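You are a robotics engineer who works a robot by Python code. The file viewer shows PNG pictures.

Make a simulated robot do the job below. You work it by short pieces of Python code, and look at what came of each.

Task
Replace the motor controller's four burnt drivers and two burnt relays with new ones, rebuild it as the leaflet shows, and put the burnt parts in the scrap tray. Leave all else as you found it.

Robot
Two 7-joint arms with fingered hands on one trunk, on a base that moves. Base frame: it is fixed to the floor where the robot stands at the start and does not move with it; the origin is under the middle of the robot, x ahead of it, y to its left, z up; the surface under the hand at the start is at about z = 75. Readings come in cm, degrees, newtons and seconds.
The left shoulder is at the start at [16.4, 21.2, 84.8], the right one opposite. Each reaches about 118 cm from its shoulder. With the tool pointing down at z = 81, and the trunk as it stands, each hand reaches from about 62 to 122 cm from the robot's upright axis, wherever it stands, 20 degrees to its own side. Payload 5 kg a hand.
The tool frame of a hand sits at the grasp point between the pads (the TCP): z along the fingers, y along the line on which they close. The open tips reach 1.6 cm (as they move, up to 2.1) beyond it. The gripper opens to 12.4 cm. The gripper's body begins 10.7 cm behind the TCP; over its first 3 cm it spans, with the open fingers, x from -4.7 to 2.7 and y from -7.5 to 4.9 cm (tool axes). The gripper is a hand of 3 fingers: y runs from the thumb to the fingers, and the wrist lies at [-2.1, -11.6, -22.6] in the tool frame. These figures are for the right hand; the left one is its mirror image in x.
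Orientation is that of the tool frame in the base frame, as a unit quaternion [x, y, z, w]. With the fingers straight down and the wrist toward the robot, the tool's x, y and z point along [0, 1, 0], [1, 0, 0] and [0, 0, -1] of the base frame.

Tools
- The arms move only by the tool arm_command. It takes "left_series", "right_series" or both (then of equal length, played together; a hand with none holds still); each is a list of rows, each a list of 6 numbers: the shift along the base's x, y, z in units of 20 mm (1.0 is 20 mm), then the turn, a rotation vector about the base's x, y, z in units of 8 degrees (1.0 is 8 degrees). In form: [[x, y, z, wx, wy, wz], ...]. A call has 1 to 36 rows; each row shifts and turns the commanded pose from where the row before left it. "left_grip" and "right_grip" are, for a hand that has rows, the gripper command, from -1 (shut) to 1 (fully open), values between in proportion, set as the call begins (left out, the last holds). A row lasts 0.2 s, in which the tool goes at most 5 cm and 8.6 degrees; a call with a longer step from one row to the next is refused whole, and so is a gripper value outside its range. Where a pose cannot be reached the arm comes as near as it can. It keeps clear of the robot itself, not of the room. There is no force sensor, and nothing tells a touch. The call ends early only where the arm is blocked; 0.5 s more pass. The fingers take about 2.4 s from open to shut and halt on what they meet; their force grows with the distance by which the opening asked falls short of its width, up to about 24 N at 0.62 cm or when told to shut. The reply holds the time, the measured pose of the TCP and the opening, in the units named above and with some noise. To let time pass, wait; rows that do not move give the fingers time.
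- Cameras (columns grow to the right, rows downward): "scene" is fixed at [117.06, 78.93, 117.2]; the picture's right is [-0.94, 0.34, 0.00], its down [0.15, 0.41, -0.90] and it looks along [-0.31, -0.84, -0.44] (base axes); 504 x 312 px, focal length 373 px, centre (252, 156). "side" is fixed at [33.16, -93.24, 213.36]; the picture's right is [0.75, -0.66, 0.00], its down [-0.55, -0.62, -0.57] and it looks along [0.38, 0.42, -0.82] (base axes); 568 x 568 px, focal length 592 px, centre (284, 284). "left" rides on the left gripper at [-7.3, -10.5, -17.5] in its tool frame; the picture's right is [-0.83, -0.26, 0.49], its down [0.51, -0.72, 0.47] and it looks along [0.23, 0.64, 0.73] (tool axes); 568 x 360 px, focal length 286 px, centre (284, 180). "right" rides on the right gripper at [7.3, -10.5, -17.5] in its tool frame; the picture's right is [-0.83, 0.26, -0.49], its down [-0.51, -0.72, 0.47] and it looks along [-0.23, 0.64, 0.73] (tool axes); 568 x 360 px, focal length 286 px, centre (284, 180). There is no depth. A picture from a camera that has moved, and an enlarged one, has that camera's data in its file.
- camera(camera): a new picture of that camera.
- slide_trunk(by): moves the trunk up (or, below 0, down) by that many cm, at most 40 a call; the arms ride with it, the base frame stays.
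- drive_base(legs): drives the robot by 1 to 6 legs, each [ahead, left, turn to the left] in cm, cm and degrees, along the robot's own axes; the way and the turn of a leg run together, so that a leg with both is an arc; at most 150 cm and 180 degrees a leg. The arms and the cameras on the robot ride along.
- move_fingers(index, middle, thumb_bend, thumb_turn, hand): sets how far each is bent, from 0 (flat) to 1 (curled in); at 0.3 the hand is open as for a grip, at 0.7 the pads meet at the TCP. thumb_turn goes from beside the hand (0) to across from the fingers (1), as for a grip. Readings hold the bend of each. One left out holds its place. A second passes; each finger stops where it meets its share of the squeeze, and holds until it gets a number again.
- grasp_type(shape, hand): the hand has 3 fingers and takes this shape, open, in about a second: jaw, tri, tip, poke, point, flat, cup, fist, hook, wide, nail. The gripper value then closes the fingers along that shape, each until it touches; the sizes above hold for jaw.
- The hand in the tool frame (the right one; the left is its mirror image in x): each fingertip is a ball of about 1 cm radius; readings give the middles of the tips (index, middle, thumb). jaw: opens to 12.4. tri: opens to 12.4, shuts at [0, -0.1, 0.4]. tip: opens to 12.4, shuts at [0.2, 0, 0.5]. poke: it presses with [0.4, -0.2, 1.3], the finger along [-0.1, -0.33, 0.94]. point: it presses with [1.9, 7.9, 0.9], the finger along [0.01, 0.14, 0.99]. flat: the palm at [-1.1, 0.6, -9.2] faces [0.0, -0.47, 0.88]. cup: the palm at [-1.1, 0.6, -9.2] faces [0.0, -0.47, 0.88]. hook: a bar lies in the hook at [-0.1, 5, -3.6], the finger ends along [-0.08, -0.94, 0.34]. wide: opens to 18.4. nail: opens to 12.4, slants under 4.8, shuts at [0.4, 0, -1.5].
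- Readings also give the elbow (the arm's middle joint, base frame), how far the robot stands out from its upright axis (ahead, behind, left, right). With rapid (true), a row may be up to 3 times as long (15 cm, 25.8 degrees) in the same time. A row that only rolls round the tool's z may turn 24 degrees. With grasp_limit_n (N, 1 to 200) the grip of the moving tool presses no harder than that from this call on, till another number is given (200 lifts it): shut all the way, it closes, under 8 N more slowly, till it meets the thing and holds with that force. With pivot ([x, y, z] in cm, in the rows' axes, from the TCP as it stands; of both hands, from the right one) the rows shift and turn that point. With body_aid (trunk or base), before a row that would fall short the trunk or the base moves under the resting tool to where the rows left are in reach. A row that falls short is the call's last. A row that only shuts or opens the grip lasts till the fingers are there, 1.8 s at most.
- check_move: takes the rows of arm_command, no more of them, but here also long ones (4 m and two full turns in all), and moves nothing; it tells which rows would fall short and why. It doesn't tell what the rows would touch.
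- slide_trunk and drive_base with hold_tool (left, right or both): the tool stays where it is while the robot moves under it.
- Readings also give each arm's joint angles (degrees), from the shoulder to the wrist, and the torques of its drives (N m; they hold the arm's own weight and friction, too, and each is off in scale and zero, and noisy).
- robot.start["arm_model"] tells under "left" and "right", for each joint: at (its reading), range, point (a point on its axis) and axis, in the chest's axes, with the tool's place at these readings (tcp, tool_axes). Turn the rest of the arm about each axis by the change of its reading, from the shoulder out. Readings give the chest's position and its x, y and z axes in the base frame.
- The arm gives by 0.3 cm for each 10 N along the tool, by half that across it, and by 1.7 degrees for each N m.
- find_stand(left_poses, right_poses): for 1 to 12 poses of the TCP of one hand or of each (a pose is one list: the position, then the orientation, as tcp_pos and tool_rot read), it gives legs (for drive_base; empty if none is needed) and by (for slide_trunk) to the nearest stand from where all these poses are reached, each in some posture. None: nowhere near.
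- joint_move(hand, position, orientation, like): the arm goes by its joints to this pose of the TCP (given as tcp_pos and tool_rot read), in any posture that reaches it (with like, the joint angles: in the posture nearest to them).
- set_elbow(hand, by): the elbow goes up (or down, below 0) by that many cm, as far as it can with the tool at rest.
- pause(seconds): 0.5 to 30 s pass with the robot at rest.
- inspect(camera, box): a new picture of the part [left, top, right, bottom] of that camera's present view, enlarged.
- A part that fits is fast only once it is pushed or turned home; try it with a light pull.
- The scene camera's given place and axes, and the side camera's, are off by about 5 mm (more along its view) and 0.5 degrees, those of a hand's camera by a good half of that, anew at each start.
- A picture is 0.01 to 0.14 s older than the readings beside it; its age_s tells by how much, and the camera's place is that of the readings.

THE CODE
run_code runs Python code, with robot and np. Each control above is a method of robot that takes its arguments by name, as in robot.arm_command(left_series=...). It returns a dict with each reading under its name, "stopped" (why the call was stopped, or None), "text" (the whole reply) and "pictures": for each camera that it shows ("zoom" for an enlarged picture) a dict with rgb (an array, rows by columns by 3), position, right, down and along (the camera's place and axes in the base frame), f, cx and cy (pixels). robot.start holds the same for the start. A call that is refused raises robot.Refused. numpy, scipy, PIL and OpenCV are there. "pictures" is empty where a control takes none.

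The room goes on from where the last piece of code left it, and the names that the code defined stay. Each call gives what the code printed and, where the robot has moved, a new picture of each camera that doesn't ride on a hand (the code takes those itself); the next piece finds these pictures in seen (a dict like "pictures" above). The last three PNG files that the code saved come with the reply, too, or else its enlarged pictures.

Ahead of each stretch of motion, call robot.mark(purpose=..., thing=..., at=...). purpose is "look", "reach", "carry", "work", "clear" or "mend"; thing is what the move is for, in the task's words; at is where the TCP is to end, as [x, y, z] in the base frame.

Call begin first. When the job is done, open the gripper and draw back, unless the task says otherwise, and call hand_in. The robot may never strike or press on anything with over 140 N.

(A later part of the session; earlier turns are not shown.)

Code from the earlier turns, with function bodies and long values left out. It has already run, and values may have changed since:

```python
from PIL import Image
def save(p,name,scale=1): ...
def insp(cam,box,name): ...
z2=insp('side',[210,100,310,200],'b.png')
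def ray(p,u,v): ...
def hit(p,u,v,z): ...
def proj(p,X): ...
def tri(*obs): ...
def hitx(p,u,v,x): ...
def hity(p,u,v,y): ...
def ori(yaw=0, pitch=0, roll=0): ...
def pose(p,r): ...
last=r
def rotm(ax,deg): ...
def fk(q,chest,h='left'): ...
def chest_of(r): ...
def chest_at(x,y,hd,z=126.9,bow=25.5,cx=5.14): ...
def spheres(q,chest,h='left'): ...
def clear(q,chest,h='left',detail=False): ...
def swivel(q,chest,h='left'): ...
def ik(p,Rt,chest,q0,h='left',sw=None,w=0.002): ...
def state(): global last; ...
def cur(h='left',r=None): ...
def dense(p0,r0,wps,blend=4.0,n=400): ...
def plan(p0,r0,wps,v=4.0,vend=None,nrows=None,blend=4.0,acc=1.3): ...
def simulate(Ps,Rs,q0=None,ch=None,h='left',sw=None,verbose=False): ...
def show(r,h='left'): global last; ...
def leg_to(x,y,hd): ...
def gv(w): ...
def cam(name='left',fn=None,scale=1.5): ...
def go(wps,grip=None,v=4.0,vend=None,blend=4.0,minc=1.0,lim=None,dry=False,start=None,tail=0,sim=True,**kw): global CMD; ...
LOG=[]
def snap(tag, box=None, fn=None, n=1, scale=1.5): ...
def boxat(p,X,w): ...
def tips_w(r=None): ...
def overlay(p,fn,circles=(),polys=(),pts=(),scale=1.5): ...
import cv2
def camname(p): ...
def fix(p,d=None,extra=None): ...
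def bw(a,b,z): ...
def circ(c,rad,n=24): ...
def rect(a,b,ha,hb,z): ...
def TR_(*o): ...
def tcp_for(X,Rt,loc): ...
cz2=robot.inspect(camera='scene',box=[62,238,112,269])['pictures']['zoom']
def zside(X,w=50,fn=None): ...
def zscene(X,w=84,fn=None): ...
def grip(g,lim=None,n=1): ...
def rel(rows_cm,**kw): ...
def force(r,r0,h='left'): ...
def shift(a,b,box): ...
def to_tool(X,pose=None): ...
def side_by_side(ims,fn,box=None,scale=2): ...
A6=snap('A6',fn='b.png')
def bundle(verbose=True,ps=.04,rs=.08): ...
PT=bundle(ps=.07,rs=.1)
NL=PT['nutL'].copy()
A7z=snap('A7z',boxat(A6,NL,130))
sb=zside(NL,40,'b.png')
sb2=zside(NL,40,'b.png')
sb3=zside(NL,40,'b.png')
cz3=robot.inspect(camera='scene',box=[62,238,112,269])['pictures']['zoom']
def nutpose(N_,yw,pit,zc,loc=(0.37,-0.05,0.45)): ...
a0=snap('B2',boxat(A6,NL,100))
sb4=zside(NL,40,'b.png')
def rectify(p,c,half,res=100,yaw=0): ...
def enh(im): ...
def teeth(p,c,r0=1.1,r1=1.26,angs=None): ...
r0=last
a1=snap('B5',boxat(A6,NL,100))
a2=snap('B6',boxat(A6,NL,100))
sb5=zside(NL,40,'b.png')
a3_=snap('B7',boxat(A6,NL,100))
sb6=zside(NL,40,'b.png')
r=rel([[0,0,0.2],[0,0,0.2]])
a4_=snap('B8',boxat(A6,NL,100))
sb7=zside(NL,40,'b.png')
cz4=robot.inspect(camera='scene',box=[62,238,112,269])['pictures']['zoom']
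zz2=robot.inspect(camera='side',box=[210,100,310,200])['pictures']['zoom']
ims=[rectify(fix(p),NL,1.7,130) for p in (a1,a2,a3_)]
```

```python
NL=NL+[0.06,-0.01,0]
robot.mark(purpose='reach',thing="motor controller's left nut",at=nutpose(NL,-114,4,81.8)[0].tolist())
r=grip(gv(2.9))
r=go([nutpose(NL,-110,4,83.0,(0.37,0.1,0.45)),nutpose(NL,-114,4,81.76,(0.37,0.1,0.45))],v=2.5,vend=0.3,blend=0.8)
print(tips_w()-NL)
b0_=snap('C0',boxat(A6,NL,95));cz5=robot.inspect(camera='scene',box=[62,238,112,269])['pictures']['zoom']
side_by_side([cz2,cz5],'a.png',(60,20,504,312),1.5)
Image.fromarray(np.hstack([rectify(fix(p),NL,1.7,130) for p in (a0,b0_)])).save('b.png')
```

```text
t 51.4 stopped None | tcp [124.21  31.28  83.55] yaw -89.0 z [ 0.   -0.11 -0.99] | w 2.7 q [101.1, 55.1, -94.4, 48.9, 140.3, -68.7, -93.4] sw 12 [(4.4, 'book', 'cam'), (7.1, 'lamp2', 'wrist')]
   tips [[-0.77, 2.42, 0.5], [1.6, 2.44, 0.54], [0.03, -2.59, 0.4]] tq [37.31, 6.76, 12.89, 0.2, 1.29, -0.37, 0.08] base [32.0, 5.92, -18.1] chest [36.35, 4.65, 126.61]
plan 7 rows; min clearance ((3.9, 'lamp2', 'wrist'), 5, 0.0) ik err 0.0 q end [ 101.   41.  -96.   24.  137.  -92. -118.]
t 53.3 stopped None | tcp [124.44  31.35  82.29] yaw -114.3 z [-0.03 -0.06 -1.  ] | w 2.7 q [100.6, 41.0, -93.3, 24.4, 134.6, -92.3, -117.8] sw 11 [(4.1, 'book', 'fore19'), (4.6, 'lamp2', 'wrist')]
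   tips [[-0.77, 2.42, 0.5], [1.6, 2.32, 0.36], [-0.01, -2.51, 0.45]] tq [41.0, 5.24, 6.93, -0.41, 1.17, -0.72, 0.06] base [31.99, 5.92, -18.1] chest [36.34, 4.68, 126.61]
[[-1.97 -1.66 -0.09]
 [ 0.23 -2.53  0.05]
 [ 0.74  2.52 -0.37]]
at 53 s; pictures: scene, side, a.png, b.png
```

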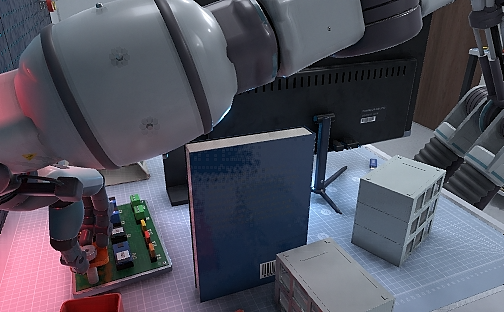

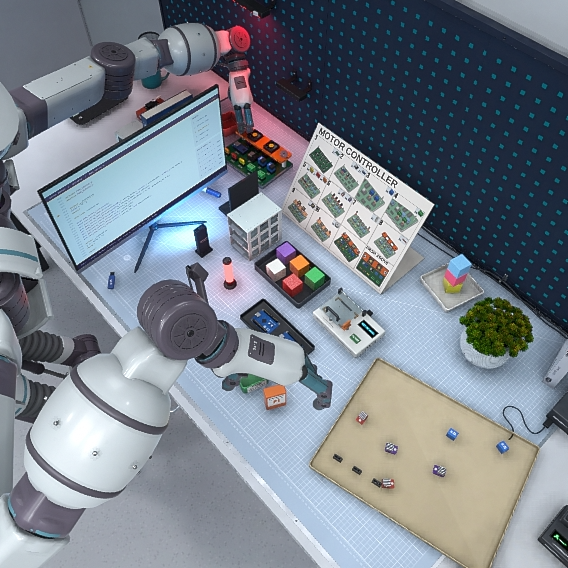

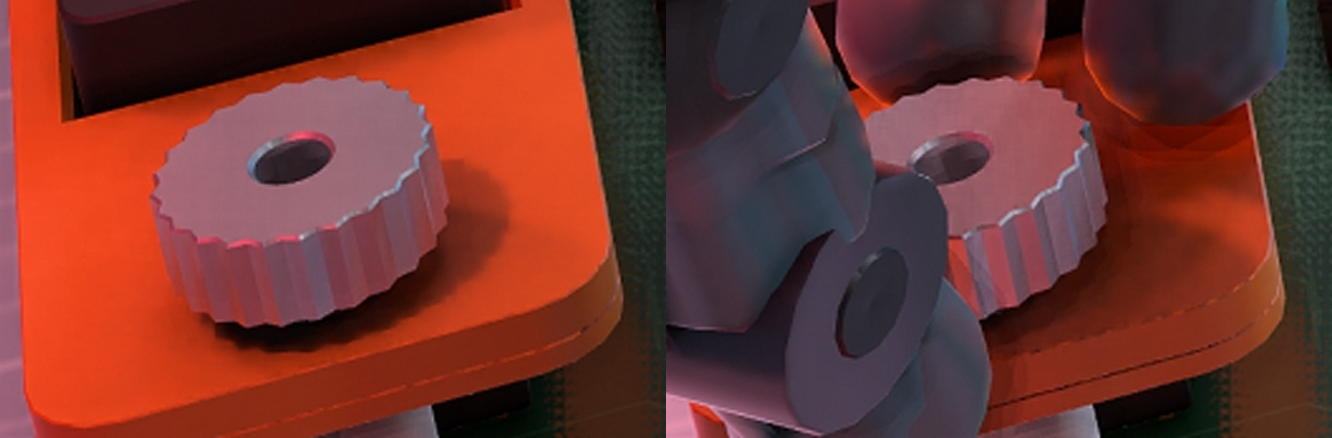

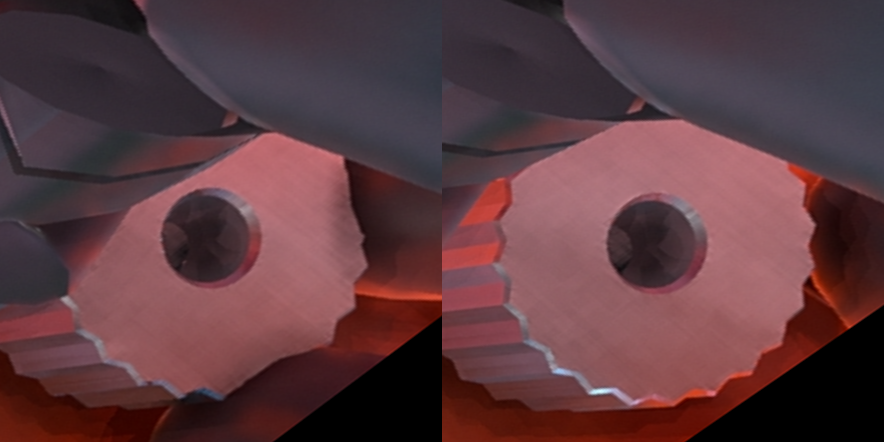

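```python
robot.mark(purpose='work',thing="motor controller's left nut",at=nutpose(NL,-89,4,81.8)[0].tolist())
r=grip(-1,lim=24,n=3);r0=last;print(tips_w()-NL)
def nutangle(p,c,rr=(1.08,1.27)):
    im=rectify(fix(p),c,1.7,130);return im
b1_=snap('C1',boxat(A6,NL,95))
pv=(np.array([NL[0],NL[1],cur()[0][2]])-cur()[0]).tolist()
r=rel([[0,0,0,0,0,4.5],[0,0,0,0,0,4.5]],pivot=pv);print(tips_w()-NL,force(r,r0))
b2_=snap('C2',boxat(A6,NL,95));cz6=robot.inspect(camera='scene',box=[62,238,112,269])['pictures']['zoom']
side_by_side([cz5,cz6],'a.png',(60,20,504,312),1.5)
Image.fromarray(np.hstack([rectify(fix(p),NL,1.7,130) for p in (b0_,b1_,b2_)])).save('b.png')
```

```text
t 54.6 stopped None | tcp [124.44  31.35  82.3 ] yaw -113.9 z [-0.03 -0.06 -1.  ] | w 1.27 q [100.7, 41.0, -93.4, 24.5, 134.6, -92.3, -117.5] sw 11 [(4.1, 'book', 'fore19'), (4.5, 'lamp2', 'wrist')]
   tips [[-0.94, 1.45, 0.55], [1.62, 1.6, 0.42], [0.05, -1.96, 0.37]] tq [41.39, 5.01, 6.69, -0.32, 1.25, -0.96, 0.1] base [32.0, 5.92, -18.1] chest [36.35, 4.67, 126.6]
[[-1.72 -0.72 -0.19]
 [ 0.56 -1.88 -0.05]
 [ 0.56  2.   -0.25]]
t 55.7 stopped None | tcp [124.1   31.44  82.29] yaw -105.1 z [-0.02 -0.06 -1.  ] | w 1.12 q [101.3, 47.0, -95.7, 35.5, 138.1, -82.7, -107.9] sw 13 [(5.2, 'book', 'fore19'), (5.3, 'lamp2', 'wrist')]
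   tips [[-0.77, 1.39, 0.52], [1.48, 1.68, 0.45], [-0.2, -1.64, 0.36]] tq [41.26, 1.6, 11.78, 0.93, 2.13, 1.25, -0.14] base [31.99, 5.91, -18.1] chest [36.35, 4.64, 126.62]
[[-1.72 -0.82 -0.18]
 [ 0.38 -1.68 -0.09]
 [-0.38  1.96 -0.22]] [ 8.05 -4.94 -2.5 ]
at 56 s; pictures: scene, side, a.png, b.png
```

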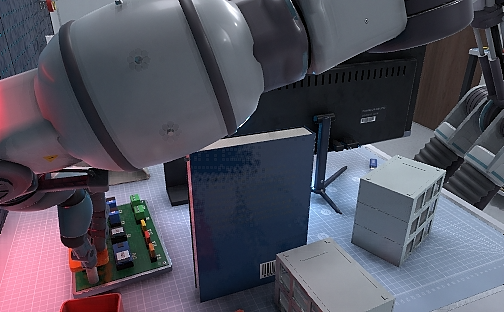

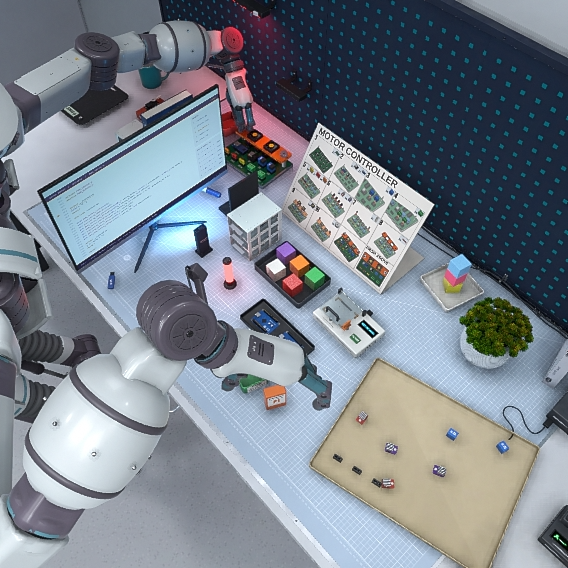

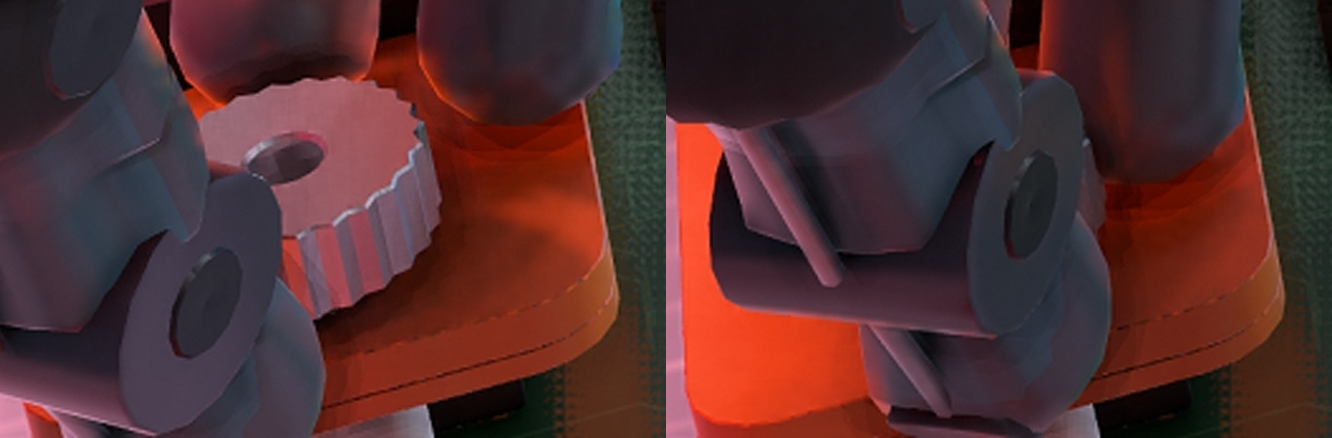

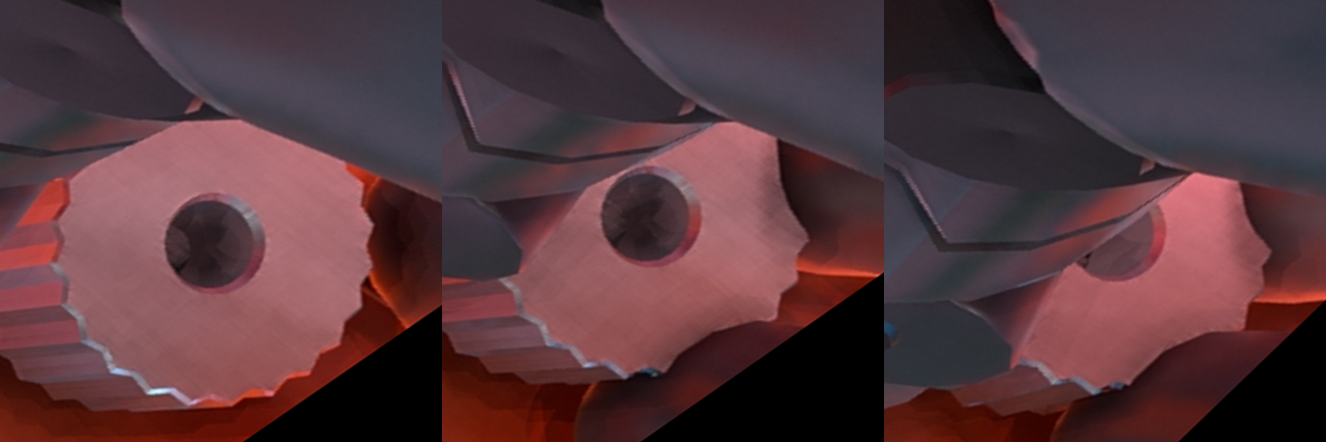

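```python
pv=(np.array([NL[0],NL[1],cur()[0][2]])-cur()[0]-[0.3,-0.1,0]).tolist()
r=rel([[0,0,0,0,0,3.5],[0,0,0,0,0,3.5]],pivot=pv,left_grip=-1,grasp_limit_n=16);print(tips_w()-NL,force(r,r0))
b3_=snap('C3',boxat(A6,NL,95))
Image.fromarray(np.hstack([rectify(fix(p),NL,1.7,130) for p in (b1_,b2_,b3_)])).save('b.png');save(b3_,'a.png');sb8=zside(NL,40,'c.png')
```

```text
t 56.5 stopped None | tcp [124.07  31.4   82.27] yaw -98.4 z [-0.01 -0.06 -1.  ] | w 1.14 q [101.1, 50.4, -95.1, 41.8, 137.9, -76.3, -100.9] sw 12 [(5.7, 'book', 'fore15'), (6.1, 'lamp2', 'wrist')]
   tips [[-0.83, 1.24, 0.4], [1.57, 1.68, 0.52], [-0.12, -1.77, 0.43]] tq [40.12, 4.56, 13.33, -1.58, 1.8, 1.68, -0.22] base [32.0, 5.92, -18.1] chest [36.35, 4.63, 126.63]
[[-1.64 -0.82 -0.09]
 [ 0.67 -1.61 -0.2 ]
 [-0.5   2.05 -0.3 ]] [10.12 -2.45 -1.36]
at 56 s; pictures: scene, side, b.png, a.png, c.png
```

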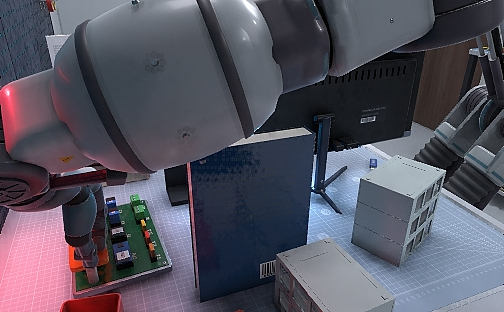

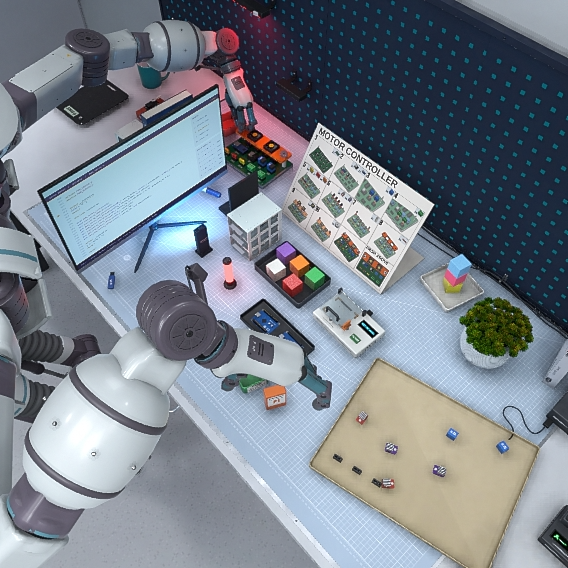

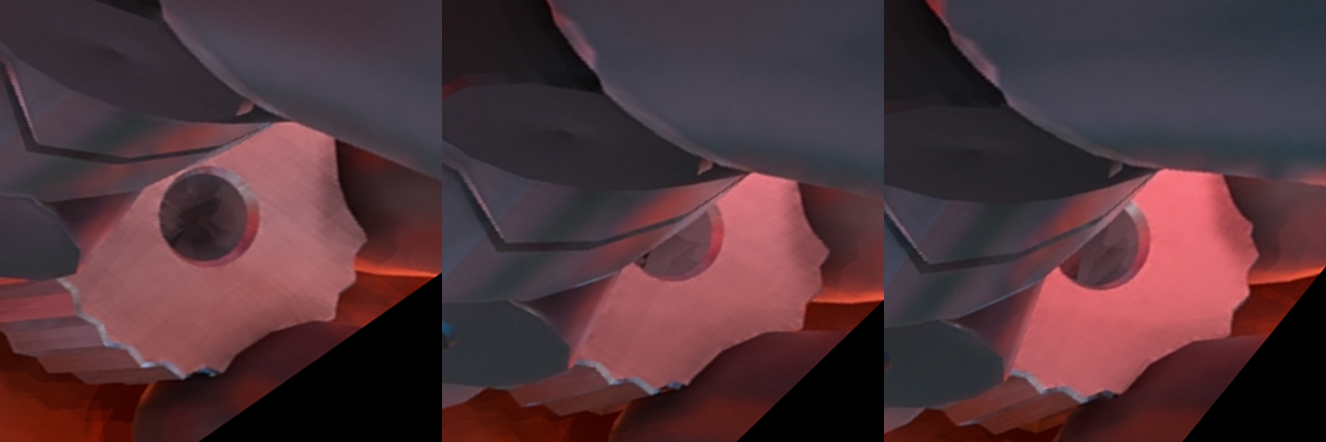

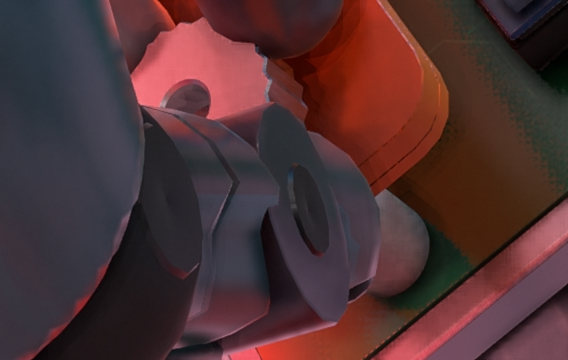

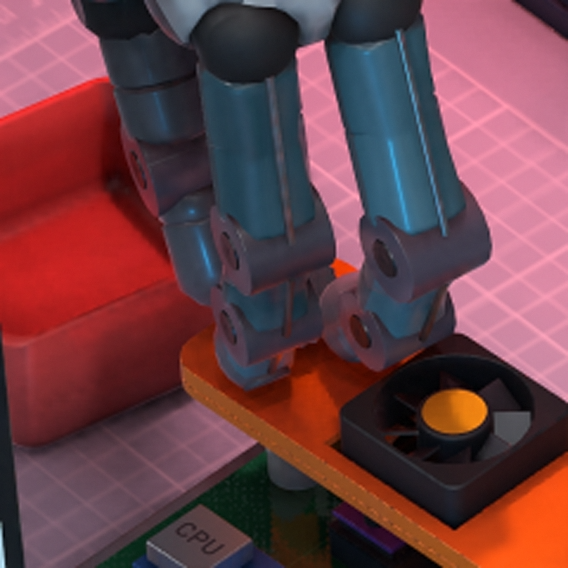

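```python
pv=(np.array([NL[0],NL[1],cur()[0][2]])-cur()[0]-[0.3,-0.1,0]).tolist()
r=rel([[0,0,0,0,0,2.5]]*4,pivot=pv,left_grip=-1,grasp_limit_n=24);print(tips_w()-NL,force(r,r0))
b4_=snap('C4',boxat(A6,NL,95))
def tooth_phase(p,c):
    # hole centre and knurl phase from the rectified top face
    im=rectify(fix(p),c,1.7,130);return im
Image.fromarray(np.hstack([rectify(fix(p),NL,1.7,130) for p in (b2_,b3_,b4_)])).save('b.png');save(b4_,'a.png');sb8=zside(NL,40,'c.png')
```

```text
t 57.9 stopped None | tcp [124.04  31.21  82.27] yaw -88.5 z [-0.   -0.06 -1.  ] | w 1.15 q [100.6, 54.9, -94.4, 49.9, 137.3, -67.0, -91.2] sw 12 [(3.7, 'book', 'cam'), (7.7, 'lamp2', 'wrist')]
   tips [[-0.77, 1.08, 0.42], [1.54, 1.75, 0.46], [0.09, -1.83, 0.44]] tq [39.76, 4.2, 15.49, -2.51, 1.77, 2.49, -0.23] base [32.0, 5.92, -18.1] chest [36.32, 4.63, 126.63]
[[-1.41 -1.   -0.12]
 [ 0.92 -1.61 -0.13]
 [-0.62  1.92 -0.32]] [13.31 -2.88 -1.26]
at 58 s; pictures: scene, side, b.png, a.png, c.png
```

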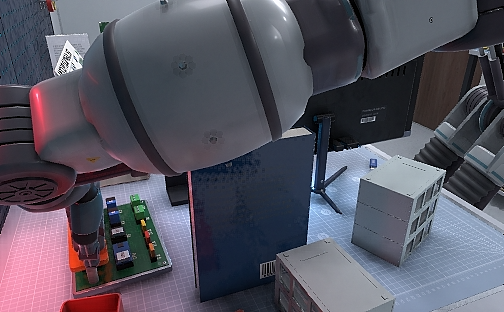

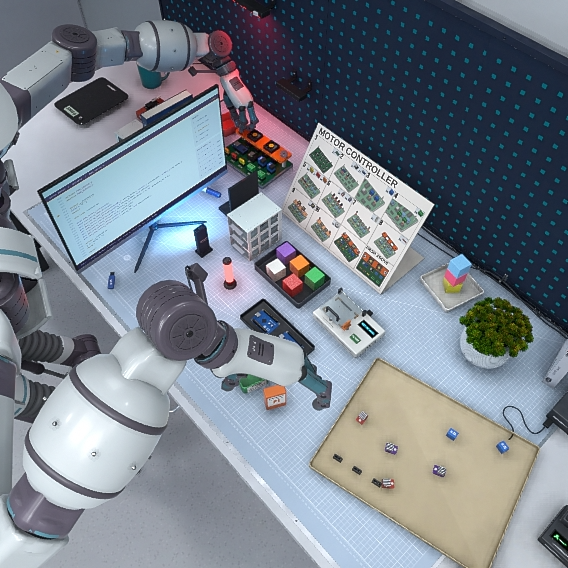

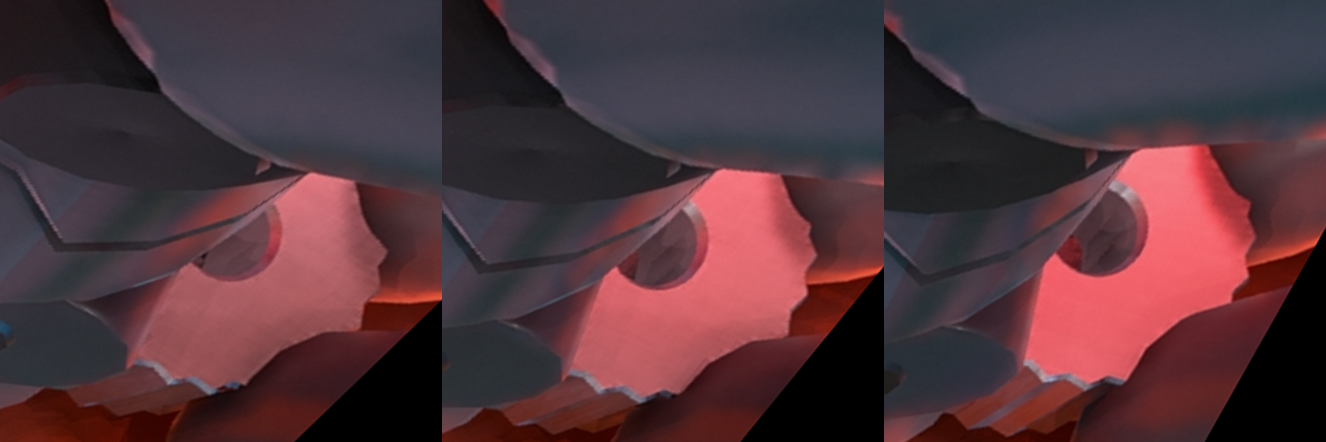

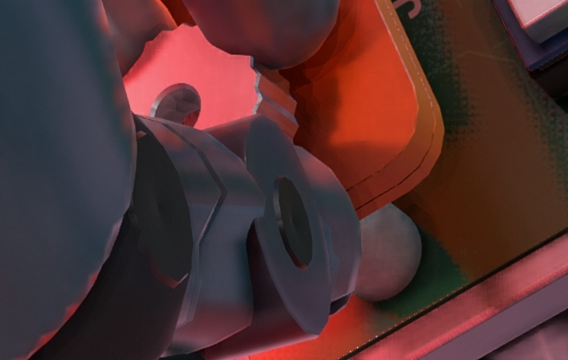

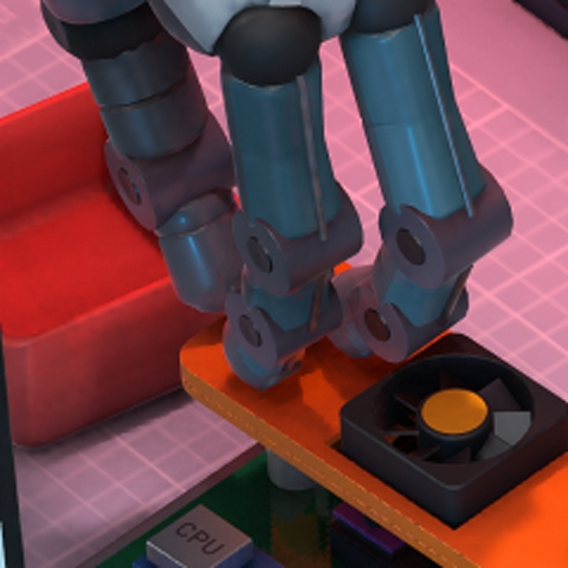

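```python
r=grip(gv(2.9));print(tips_w()-NL,force(r,r0))
b5_=snap('C5',boxat(A6,NL,95))
Image.fromarray(np.hstack([rectify(fix(p),NL,1.7,130) for p in (A7z,b4_,b5_)])).save('b.png');save(b5_,'a.png');sb9=zside(NL,40,'c.png')
print('fan',shift(sb3,sb9,(400,380,550,510)),'cpu',shift(sb3,sb9,(140,490,260,568)))
```

```text
t 59.4 stopped None | tcp [124.33  31.21  82.31] yaw -88.0 z [ 0.   -0.06 -1.  ] | w 3.05 q [100.5, 54.7, -94.2, 49.4, 137.5, -66.9, -91.4] sw 12 [(3.8, 'book', 'cam'), (7.6, 'lamp2', 'wrist')]
   tips [[-0.81, 2.57, 0.52], [1.59, 2.42, 0.4], [0.05, -2.59, 0.25]] tq [34.77, 6.96, 12.56, 1.62, 1.32, -0.08, 0.15] base [32.0, 5.92, -18.1] chest [36.33, 4.66, 126.7]
[[-1.1  -2.5  -0.09]
 [ 1.3  -2.27  0.02]
 [-0.41  2.69 -0.15]] [ 2.66 -1.84 -2.45]
fan [-0.59  0.85] cpu [-1.1  -0.02]
at 59 s; pictures: scene, side, b.png, a.png, c.png
```

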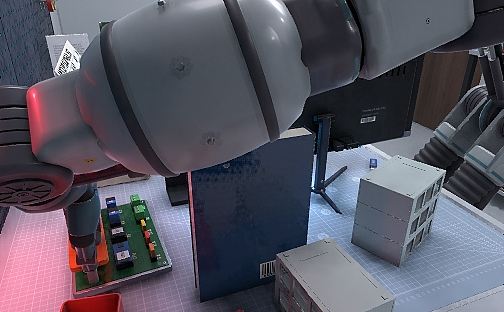

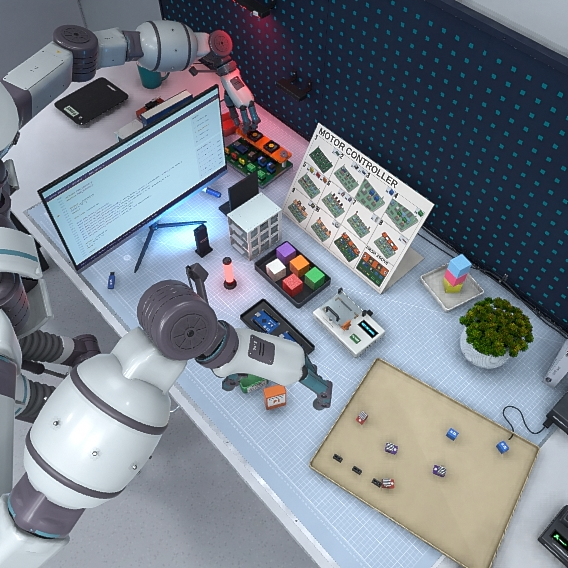

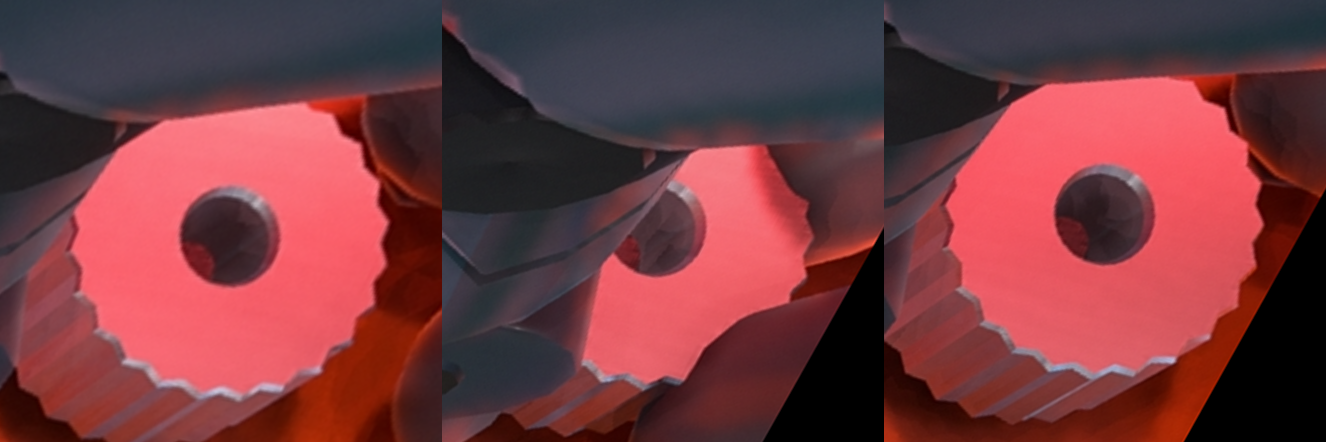

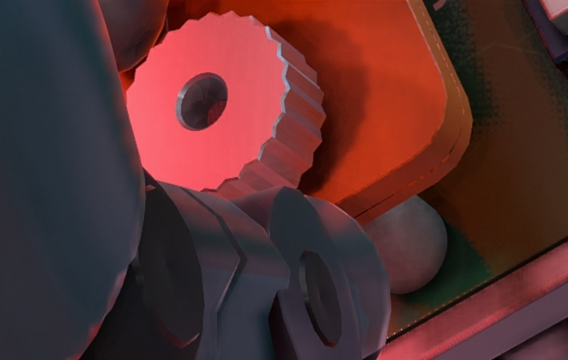

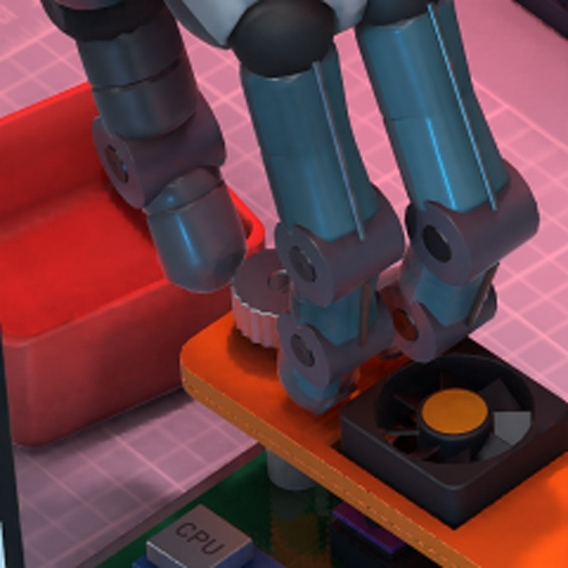

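```python
NL=PT['nutL']+[-0.02,0,0]
robot.mark(purpose='reach',thing="motor controller's left nut",at=nutpose(NL,-114,3,81.8)[0].tolist())
r=go([nutpose(NL,-101,3.5,82.0,(0.37,0.1,0.45)),nutpose(NL,-114,3,81.8,(0.37,0.1,0.45))],v=2.5,vend=0.5,blend=3)
print(tips_w()-NL)
d0_=snap('D0',boxat(A6,NL,95));cz7=robot.inspect(camera='scene',box=[62,238,112,269])['pictures']['zoom']
side_by_side([cz5,cz7],'a.png',(60,20,504,312),1.5)
def eshift(a,b,box):
    l,t,r_,bt=box
    def f(p):
        g=np.asarray(p['rgb']).astype(np.float32);g=cv2.GaussianBlur(g,(0,0),1.0)
        m=np.sqrt((cv2.Sobel(g,cv2.CV_32F,1,0)**2+cv2.Sobel(g,cv2.CV_32F,0,1)**2).sum(2));return np.sqrt(m)
    A=f(a)[t:bt,l:r_];Bm=f(b)[t-8:bt+8,l-8:r_+8];c=cv2.matchTemplate(Bm,A,cv2.TM_CCOEFF_NORMED);j,i=np.unravel_index(c.argmax(),c.shape)
    sub=lambda y0,y1,y2:0.5*(y0-y2)/(y0-2*y1+y2)
    return np.round([i-8+(sub(*c[j,i-1:i+2]) if 0<i<16 else 0),j-8+(sub(*c[j-1:j+2,i]) if 0<j<16 else 0),c.max()],2)
for nm,p_ in (('cz5',cz5),('cz7',cz7)):
    print(nm,'hole',eshift(cz2,p_,(240,102,290,148)),'bridge corner',eshift(cz2,p_,(400,170,485,275)),'spacer',eshift(cz2,p_,(320,275,420,303)))
```

```text
plan 7 rows; min clearance ((4.3, 'book', 'fore19'), 7, 0.0) ik err 0.0 q end [ 101.   42.  -95.   26.  135.  -91. -117.]
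t 61.2 stopped None | tcp [124.41  31.51  82.3 ] yaw -113.7 z [-0.02 -0.06 -1.  ] | w 2.98 q [100.6, 41.9, -93.9, 26.5, 134.8, -90.7, -116.9] sw 11 [(4.3, 'book', 'fore19'), (4.5, 'lamp2', 'wrist')]
   tips [[-0.81, 2.57, 0.52], [1.6, 2.4, 0.46], [0.05, -2.59, 0.25]] tq [37.73, 3.06, 6.19, 1.16, 1.24, -0.85, 0.24] base [32.0, 5.92, -18.1] chest [36.27, 4.66, 126.77]
[[-1.99 -1.64 -0.11]
 [ 0.28 -2.45 -0.04]
 [ 0.87  2.74 -0.15]]
cz5 hole [-4.53  0.4   0.85] bridge corner [-2.99 -0.4   0.85] spacer [-3.12 -0.36  0.95]
cz7 hole [-4.72  0.32  0.86] bridge corner [-2.46 -1.03  0.84] spacer [-2.54 -0.66  0.95]
at 61 s; pictures: scene, side, a.png
```

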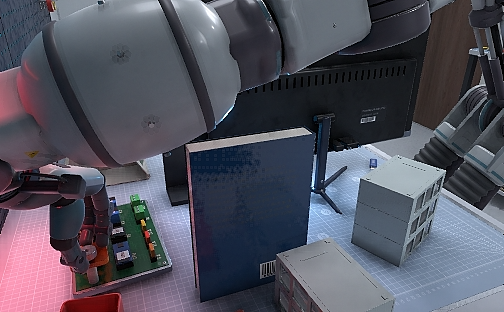

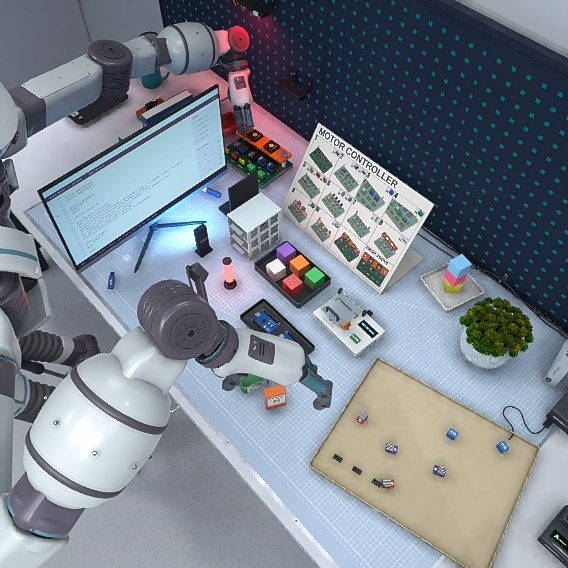

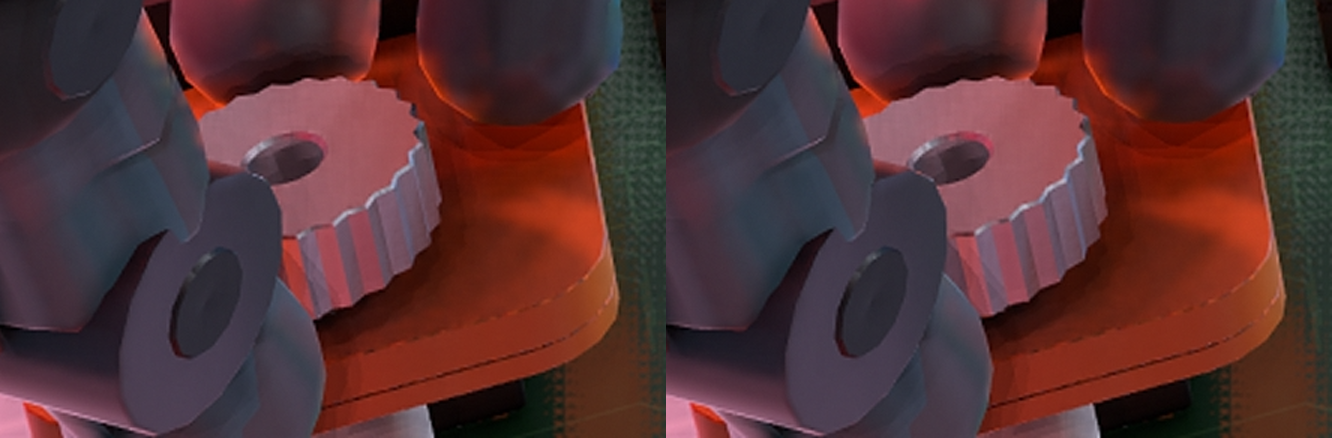

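```python
NL=PT['nutL']+[0.07,0,0]
robot.mark(purpose='work',thing="motor controller's left nut",at=nutpose(NL,-87,3,82.2)[0].tolist())
r=grip(-1,lim=200,n=3);r0=last;print(tips_w()-NL)
d1_=snap('D1',boxat(A6,NL,95))
pv=(np.array([NL[0],NL[1],cur()[0][2]])-cur()[0]).tolist()
r=rel([[0.1,0.2,0.15,0,0,3],[0.1,0.15,0.15,0,0,5],[0,0,0.1,0,0,6],[0,0,0,0,0,6],[0,0,0,0,0,5],[0,0,0,0,0,2]],pivot=pv);print(tips_w()-NL,force(r,r0))
d2_=snap('D2',boxat(A6,NL,95))
Image.fromarray(np.hstack([rectify(fix(p),NL,1.7,130) for p in (d0_,d1_,d2_)])).save('b.png');save(d2_,'a.png');sb10=zside(NL,40,'c.png')
```

```text
t 62.9 stopped None | tcp [124.35  31.26  82.28] yaw -113.9 z [-0.02 -0.05 -1.  ] | w 1.29 q [100.6, 41.6, -94.0, 26.2, 134.7, -91.0, -116.8] sw 11 [(4.2, 'book', 'fore19'), (4.5, 'lamp2', 'wrist')]
   tips [[-0.79, 1.3, 0.5], [1.49, 1.48, 0.52], [0.06, -2.05, 0.27]] tq [39.05, 7.12, 6.11, -1.27, 0.08, -0.02, -0.02] base [32.0, 5.92, -18.1] chest [36.24, 4.63, 126.77]
[[-1.62 -0.73 -0.18]
 [ 0.39 -1.82 -0.19]
 [ 0.51  1.99 -0.15]]
t 64.4 stopped None | tcp [124.19  31.24  82.4 ] yaw -88.0 z [-0.   -0.05 -1.  ] | w 1.16 q [100.6, 54.9, -94.3, 50.3, 136.4, -66.5, -90.3] sw 12 [(3.7, 'book', 'cam'), (7.4, 'lamp2', 'wrist')]
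   tips [[-0.94, 1.17, 0.49], [1.64, 1.61, 0.46], [0.0, -1.84, 0.23]] tq [41.26, 12.32, 16.26, -5.71, 0.61, 1.91, -0.22] base [32.0, 5.91, -18.1] chest [36.38, 4.62, 126.89]
[[-1.42 -1.08 -0.07]
 [ 1.17 -1.43 -0.03]
 [-0.59  1.97  0.04]] [8.16 3.12 8.35]
at 64 s; pictures: scene, side, b.png, a.png, c.png
```

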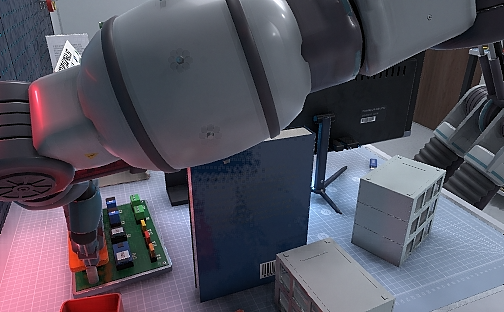

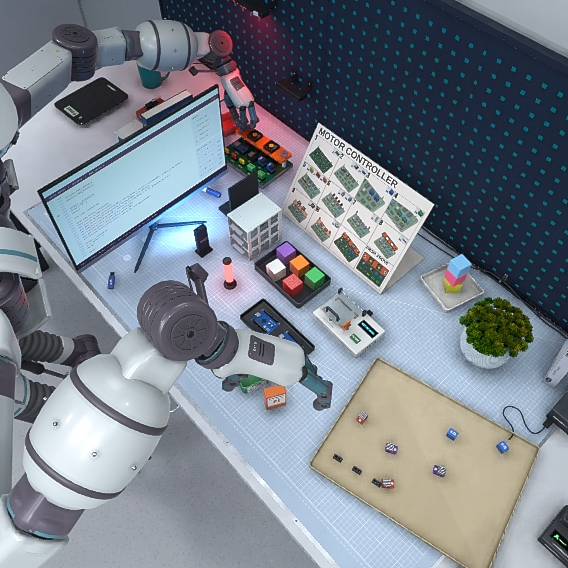

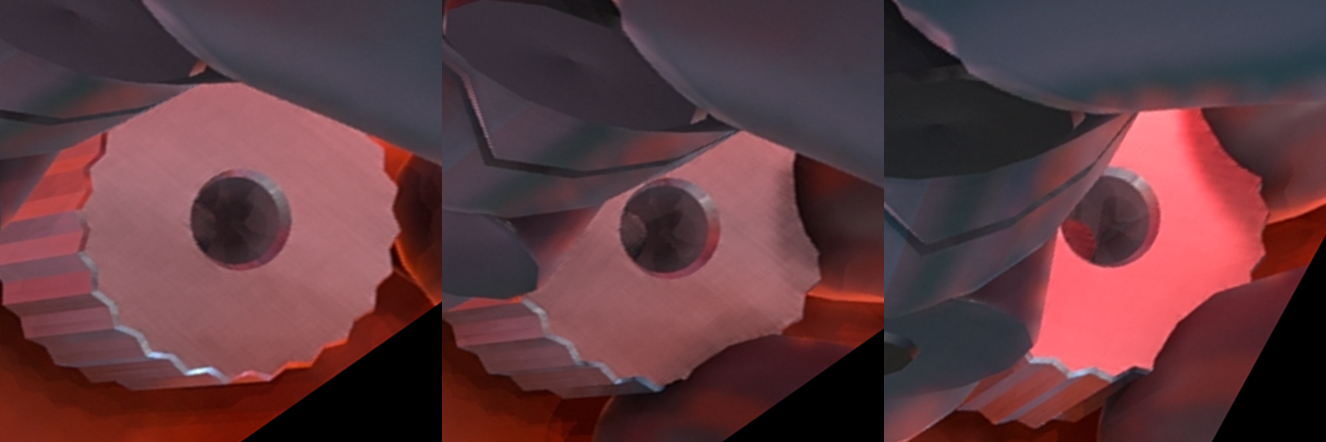

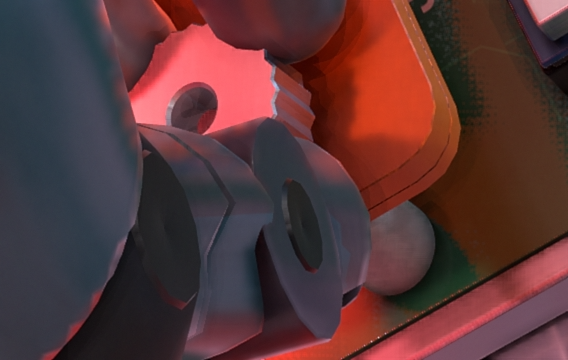

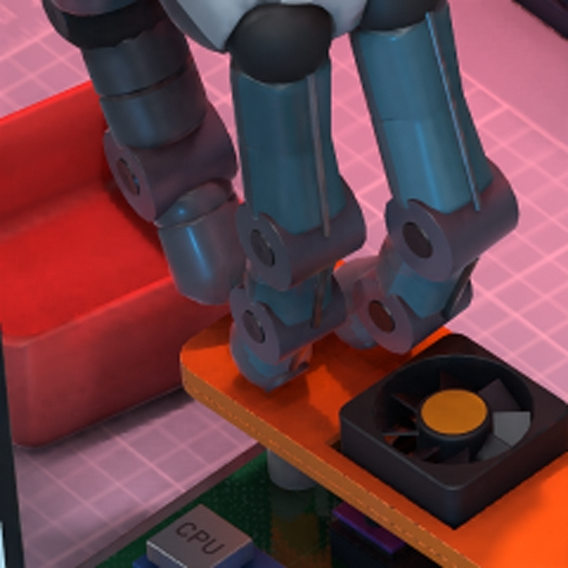

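```python
def holecentre(im,guess):
    g=cv2.GaussianBlur(im.astype(np.float32),(0,0),1.2);m=np.sqrt((cv2.Sobel(g,cv2.CV_32F,1,0)**2+cv2.Sobel(g,cv2.CV_32F,0,1)**2).sum(2))
    a=np.linspace(0,2*np.pi,90);best=None
    for dx in np.arange(-6,6.1,.5):
        for dy in np.arange(-6,6.1,.5):
            s=cv2.remap(m,(guess[0]+dx+50*np.cos(a)).astype(np.float32)[None],(guess[1]+dy+50*np.sin(a)).astype(np.float32)[None],cv2.INTER_LINEAR);s=np.sqrt(s).mean()
            if best is None or s>best[0]:best=(s,guess[0]+dx,guess[1]+dy)
    return best[1:]
NL0=PT['nutL']+[0.06,-0.01,0]
items=[('B2',a0,(213,237)),('C0',b0_,(215,243)),('C1',b1_,(209,216)),('D0',d0_,(241,220)),('D1',d1_,(228,227))]
pol={};vis=[]
for nm,p_,g_ in items:
    im=rectify(fix(p_),NL0,1.7,130);c_=holecentre(im,g_)
    g=im.astype(np.float32).mean(2);h=cv2.GaussianBlur(g,(0,0),1.3)-cv2.GaussianBlur(g,(0,0),6)
    A_,R_=np.meshgrid(np.radians(np.arange(-180,60,.5)),np.arange(66,132))
    P_=cv2.remap(h,(c_[0]+R_*np.cos(A_)).astype(np.float32),(c_[1]-R_*np.sin(A_)).astype(np.float32),cv2.INTER_LINEAR);pol[nm]=np.clip(P_,-2,2)
    vis.append(np.clip(128+h*50,0,255).astype(np.uint8));print(nm,c_)
Image.fromarray(np.hstack([vis[1],vis[3],vis[0]])).save('a.png')
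def corr(a,b):
    A=pol[a][:,90:370];out=[]
    for s in range(-20,61):
        Bm=pol[b][:,90+s:370+s];out.append(np.corrcoef(A.ravel(),Bm.ravel())[0,1])
    out=np.array(out);i=np.argsort(-out)[:5];return [((j-20)/2,round(out[j],2)) for j in i]
for a_,b_ in (('C0','C1'),('D0','D1'),('B2','C0'),('B2','C1'),('C0','D0'),('C1','D1')):print(a_,b_,corr(a_,b_))
```

```text
B2 (np.float64(211.0), np.float64(237.5))
C0 (np.float64(215.0), np.float64(243.0))
C1 (np.float64(209.0), np.float64(216.0))
D0 (np.float64(239.0), np.float64(218.0))
D1 (np.float64(226.5), np.float64(226.5))
C0 C1 [(np.float64(-0.5), np.float64(0.26)), (np.float64(-1.0), np.float64(0.25)), (np.float64(0.0), np.float64(0.24)), (np.float64(-1.5), np.float64(0.22)), (np.float64(0.5), np.float64(0.2))]
D0 D1 [(np.float64(-8.5), np.float64(0.09)), (np.float64(-9.0), np.float64(0.09)), (np.float64(-8.0), np.float64(0.08)), (np.float64(-9.5), np.float64(0.08)), (np.float64(-7.5), np.float64(0.07))]
B2 C0 [(np.float64(-5.0), np.float64(0.09)), (np.float64(-5.5), np.float64(0.08)), (np.float64(-4.5), np.float64(0.07)), (np.float64(-6.0), np.float64(0.06)), (np.float64(7.5), np.float64(0.06))]
B2 C1 [(np.float64(-5.5), np.float64(0.18)), (np.float64(-5.0), np.float64(0.17)), (np.float64(-6.0), np.float64(0.16)), (np.float64(-4.5), np.float64(0.16)), (np.float64(-6.5), np.float64(0.14))]
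C0 D0 [(np.float64(1.5), np.float64(0.16)), (np.float64(1.0), np.float64(0.15)), (np.float64(2.0), np.float64(0.15)), (np.float64(0.5), np.float64(0.13)), (np.float64(2.5), np.float64(0.12))]
C1 D1 [(np.float64(-1.5), np.float64(0.3)), (np.float64(-1.0), np.float64(0.3)), (np.float64(-2.0), np.float64(0.28)), (np.float64(-0.5), np.float64(0.28)), (np.float64(-2.5), np.float64(0.26))]
at 64 s; pictures: a.png
```

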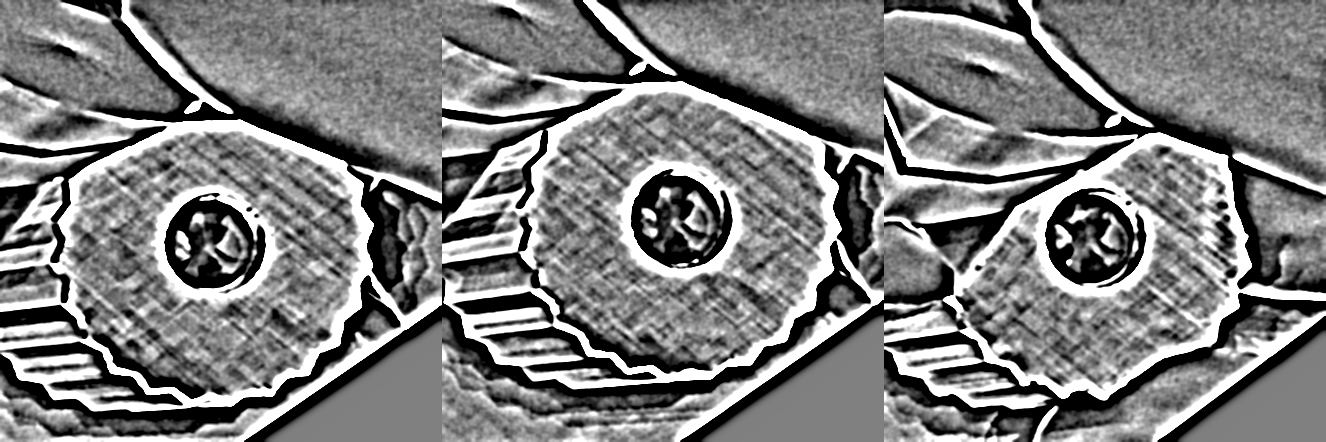

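```python
def edgemap(im):
    g=cv2.GaussianBlur(im.astype(np.float32),(0,0),1.3)
    return np.sqrt(np.sqrt((cv2.Sobel(g,cv2.CV_32F,1,0)**2+cv2.Sobel(g,cv2.CV_32F,0,1)**2).sum(2)))
def match(A,Bm):
    c=cv2.matchTemplate(Bm,A,cv2.TM_CCOEFF_NORMED);j,i=np.unravel_index(c.argmax(),c.shape);sub=lambda y0,y1,y2:0.5*(y0-y2)/(y0-2*y1+y2)
    return np.array([i+(sub(*c[j,i-1:i+2]) if 0<i<c.shape[1]-1 else 0),j+(sub(*c[j-1:j+2,i]) if 0<j<c.shape[0]-1 else 0)]),c.max()
corner=bw(-2.0,10.3,80.72)
ref=rectify(fix(A7z),corner,1.2,130);vis=[]
for nm,p_,g_ in [('A7',A7z,(230,236)),('B3',a1 if False else LOG[[x['tag'] for x in LOG].index('B3')],(215,232)),('B7',a3_,(221,240)),('C4',b4_,(213,227)),('C5',b5_,(221,214)),('D2',d2_,(226,217)),('B2',a0,(213,237)),('C0',b0_,(215,243)),('D0',d0_,(239,218)),('D1',d1_,(227,227))]:
    im=rectify(fix(p_),NL0,1.7,130);c_=np.array(holecentre(im,g_))-221
    ic=rectify(fix(p_),corner,1.6,130);s,q_=match(edgemap(ref),edgemap(ic));s=s-52;vis.append(cv2.resize(ic,(208,208)))
    dv=np.array(fix(p_)['position'])-NL0
    print(nm,'hole-corner (x,y) cm',(np.array([-(c_-s)[1],-(c_-s)[0]])/130).round(3),'q %.2f'%q_,'rise dir',(-dv[:2]/dv[2]).round(2))
Image.fromarray(np.vstack([np.hstack(vis[:5]),np.hstack(vis[5:])])).save('a.png')
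```

```text
A7 hole-corner (x,y) cm [-0.12 -0.07] q 1.00 rise dir [ 0.52 -0.69]
B3 hole-corner (x,y) cm [-0.15 -0.05] q 0.58 rise dir [ 0.46 -0.67]
B7 hole-corner (x,y) cm [-0.17 -0.09] q 0.54 rise dir [ 0.47 -0.75]
C4 hole-corner (x,y) cm [-0.16 -0.05] q 0.58 rise dir [ 0.48 -0.69]
C5 hole-corner (x,y) cm [-0.14 -0.07] q 0.68 rise dir [ 0.47 -0.69]
D2 hole-corner (x,y) cm [-0.13 -0.05] q 0.60 rise dir [ 0.47 -0.65]
B2 hole-corner (x,y) cm [-0.39 -0.13] q 0.41 rise dir [ 0.16 -0.8 ]
C0 hole-corner (x,y) cm [-0.41 -0.18] q 0.30 rise dir [ 0.13 -0.84]
D0 hole-corner (x,y) cm [-0.38 -0.15] q 0.30 rise dir [ 0.14 -0.82]
D1 hole-corner (x,y) cm [-0.39 -0.14] q 0.38 rise dir [ 0.14 -0.8 ]
at 64 s; pictures: a.png
```

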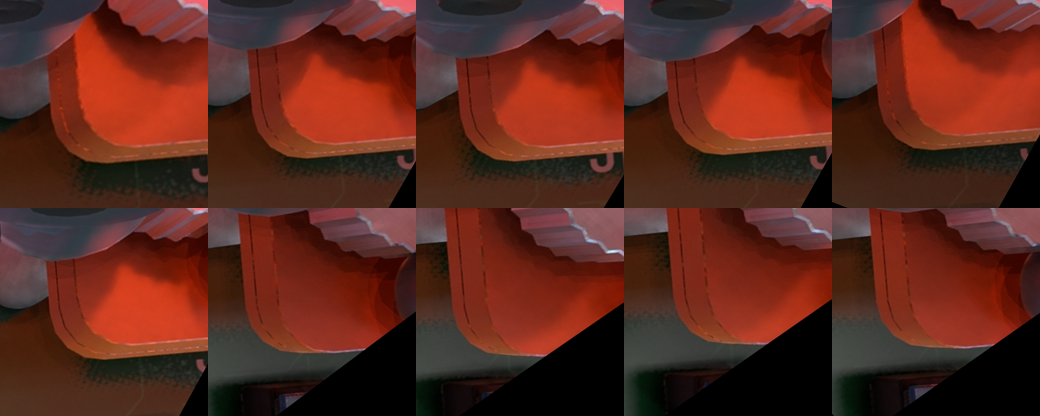

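```python
pv=(np.array([NL[0],NL[1],cur()[0][2]])-cur()[0]-[0.3,0.3,0]).tolist()
r=rel([[0,0,-0.25,0,0,3],[0,0,-0.2,0,0,3]],pivot=pv);print(tips_w()-NL,force(r,r0))
d3_=snap('D3',boxat(A6,NL,95))
Image.fromarray(np.hstack([rectify(fix(p),NL,1.7,130) for p in (d2_,d3_)])).save('b.png');save(d3_,'a.png')
```

```text
t 65.2 stopped None | tcp [124.17  31.07  82.35] yaw -81.5 z [ 0.   -0.06 -1.  ] | w 1.17 q [101.9, 57.4, -96.8, 54.8, 137.7, -60.2, -84.8] sw 13 [(2.1, 'book', 'cam'), (7.9, 'lamp1', 'hand')]
   tips [[-0.9, 1.18, 0.45], [1.64, 1.66, 0.54], [0.1, -1.9, 0.36]] tq [36.53, 11.55, 13.21, -5.86, -0.5, 2.68, -0.43] base [31.99, 5.92, -18.1] chest [36.22, 4.65, 126.54]
[[-1.26 -1.35 -0.07]
 [ 1.33 -1.46 -0.14]
 [-0.72  1.84 -0.16]] [10.49  3.09  0.03]
at 65 s; pictures: scene, side, b.png, a.png
```

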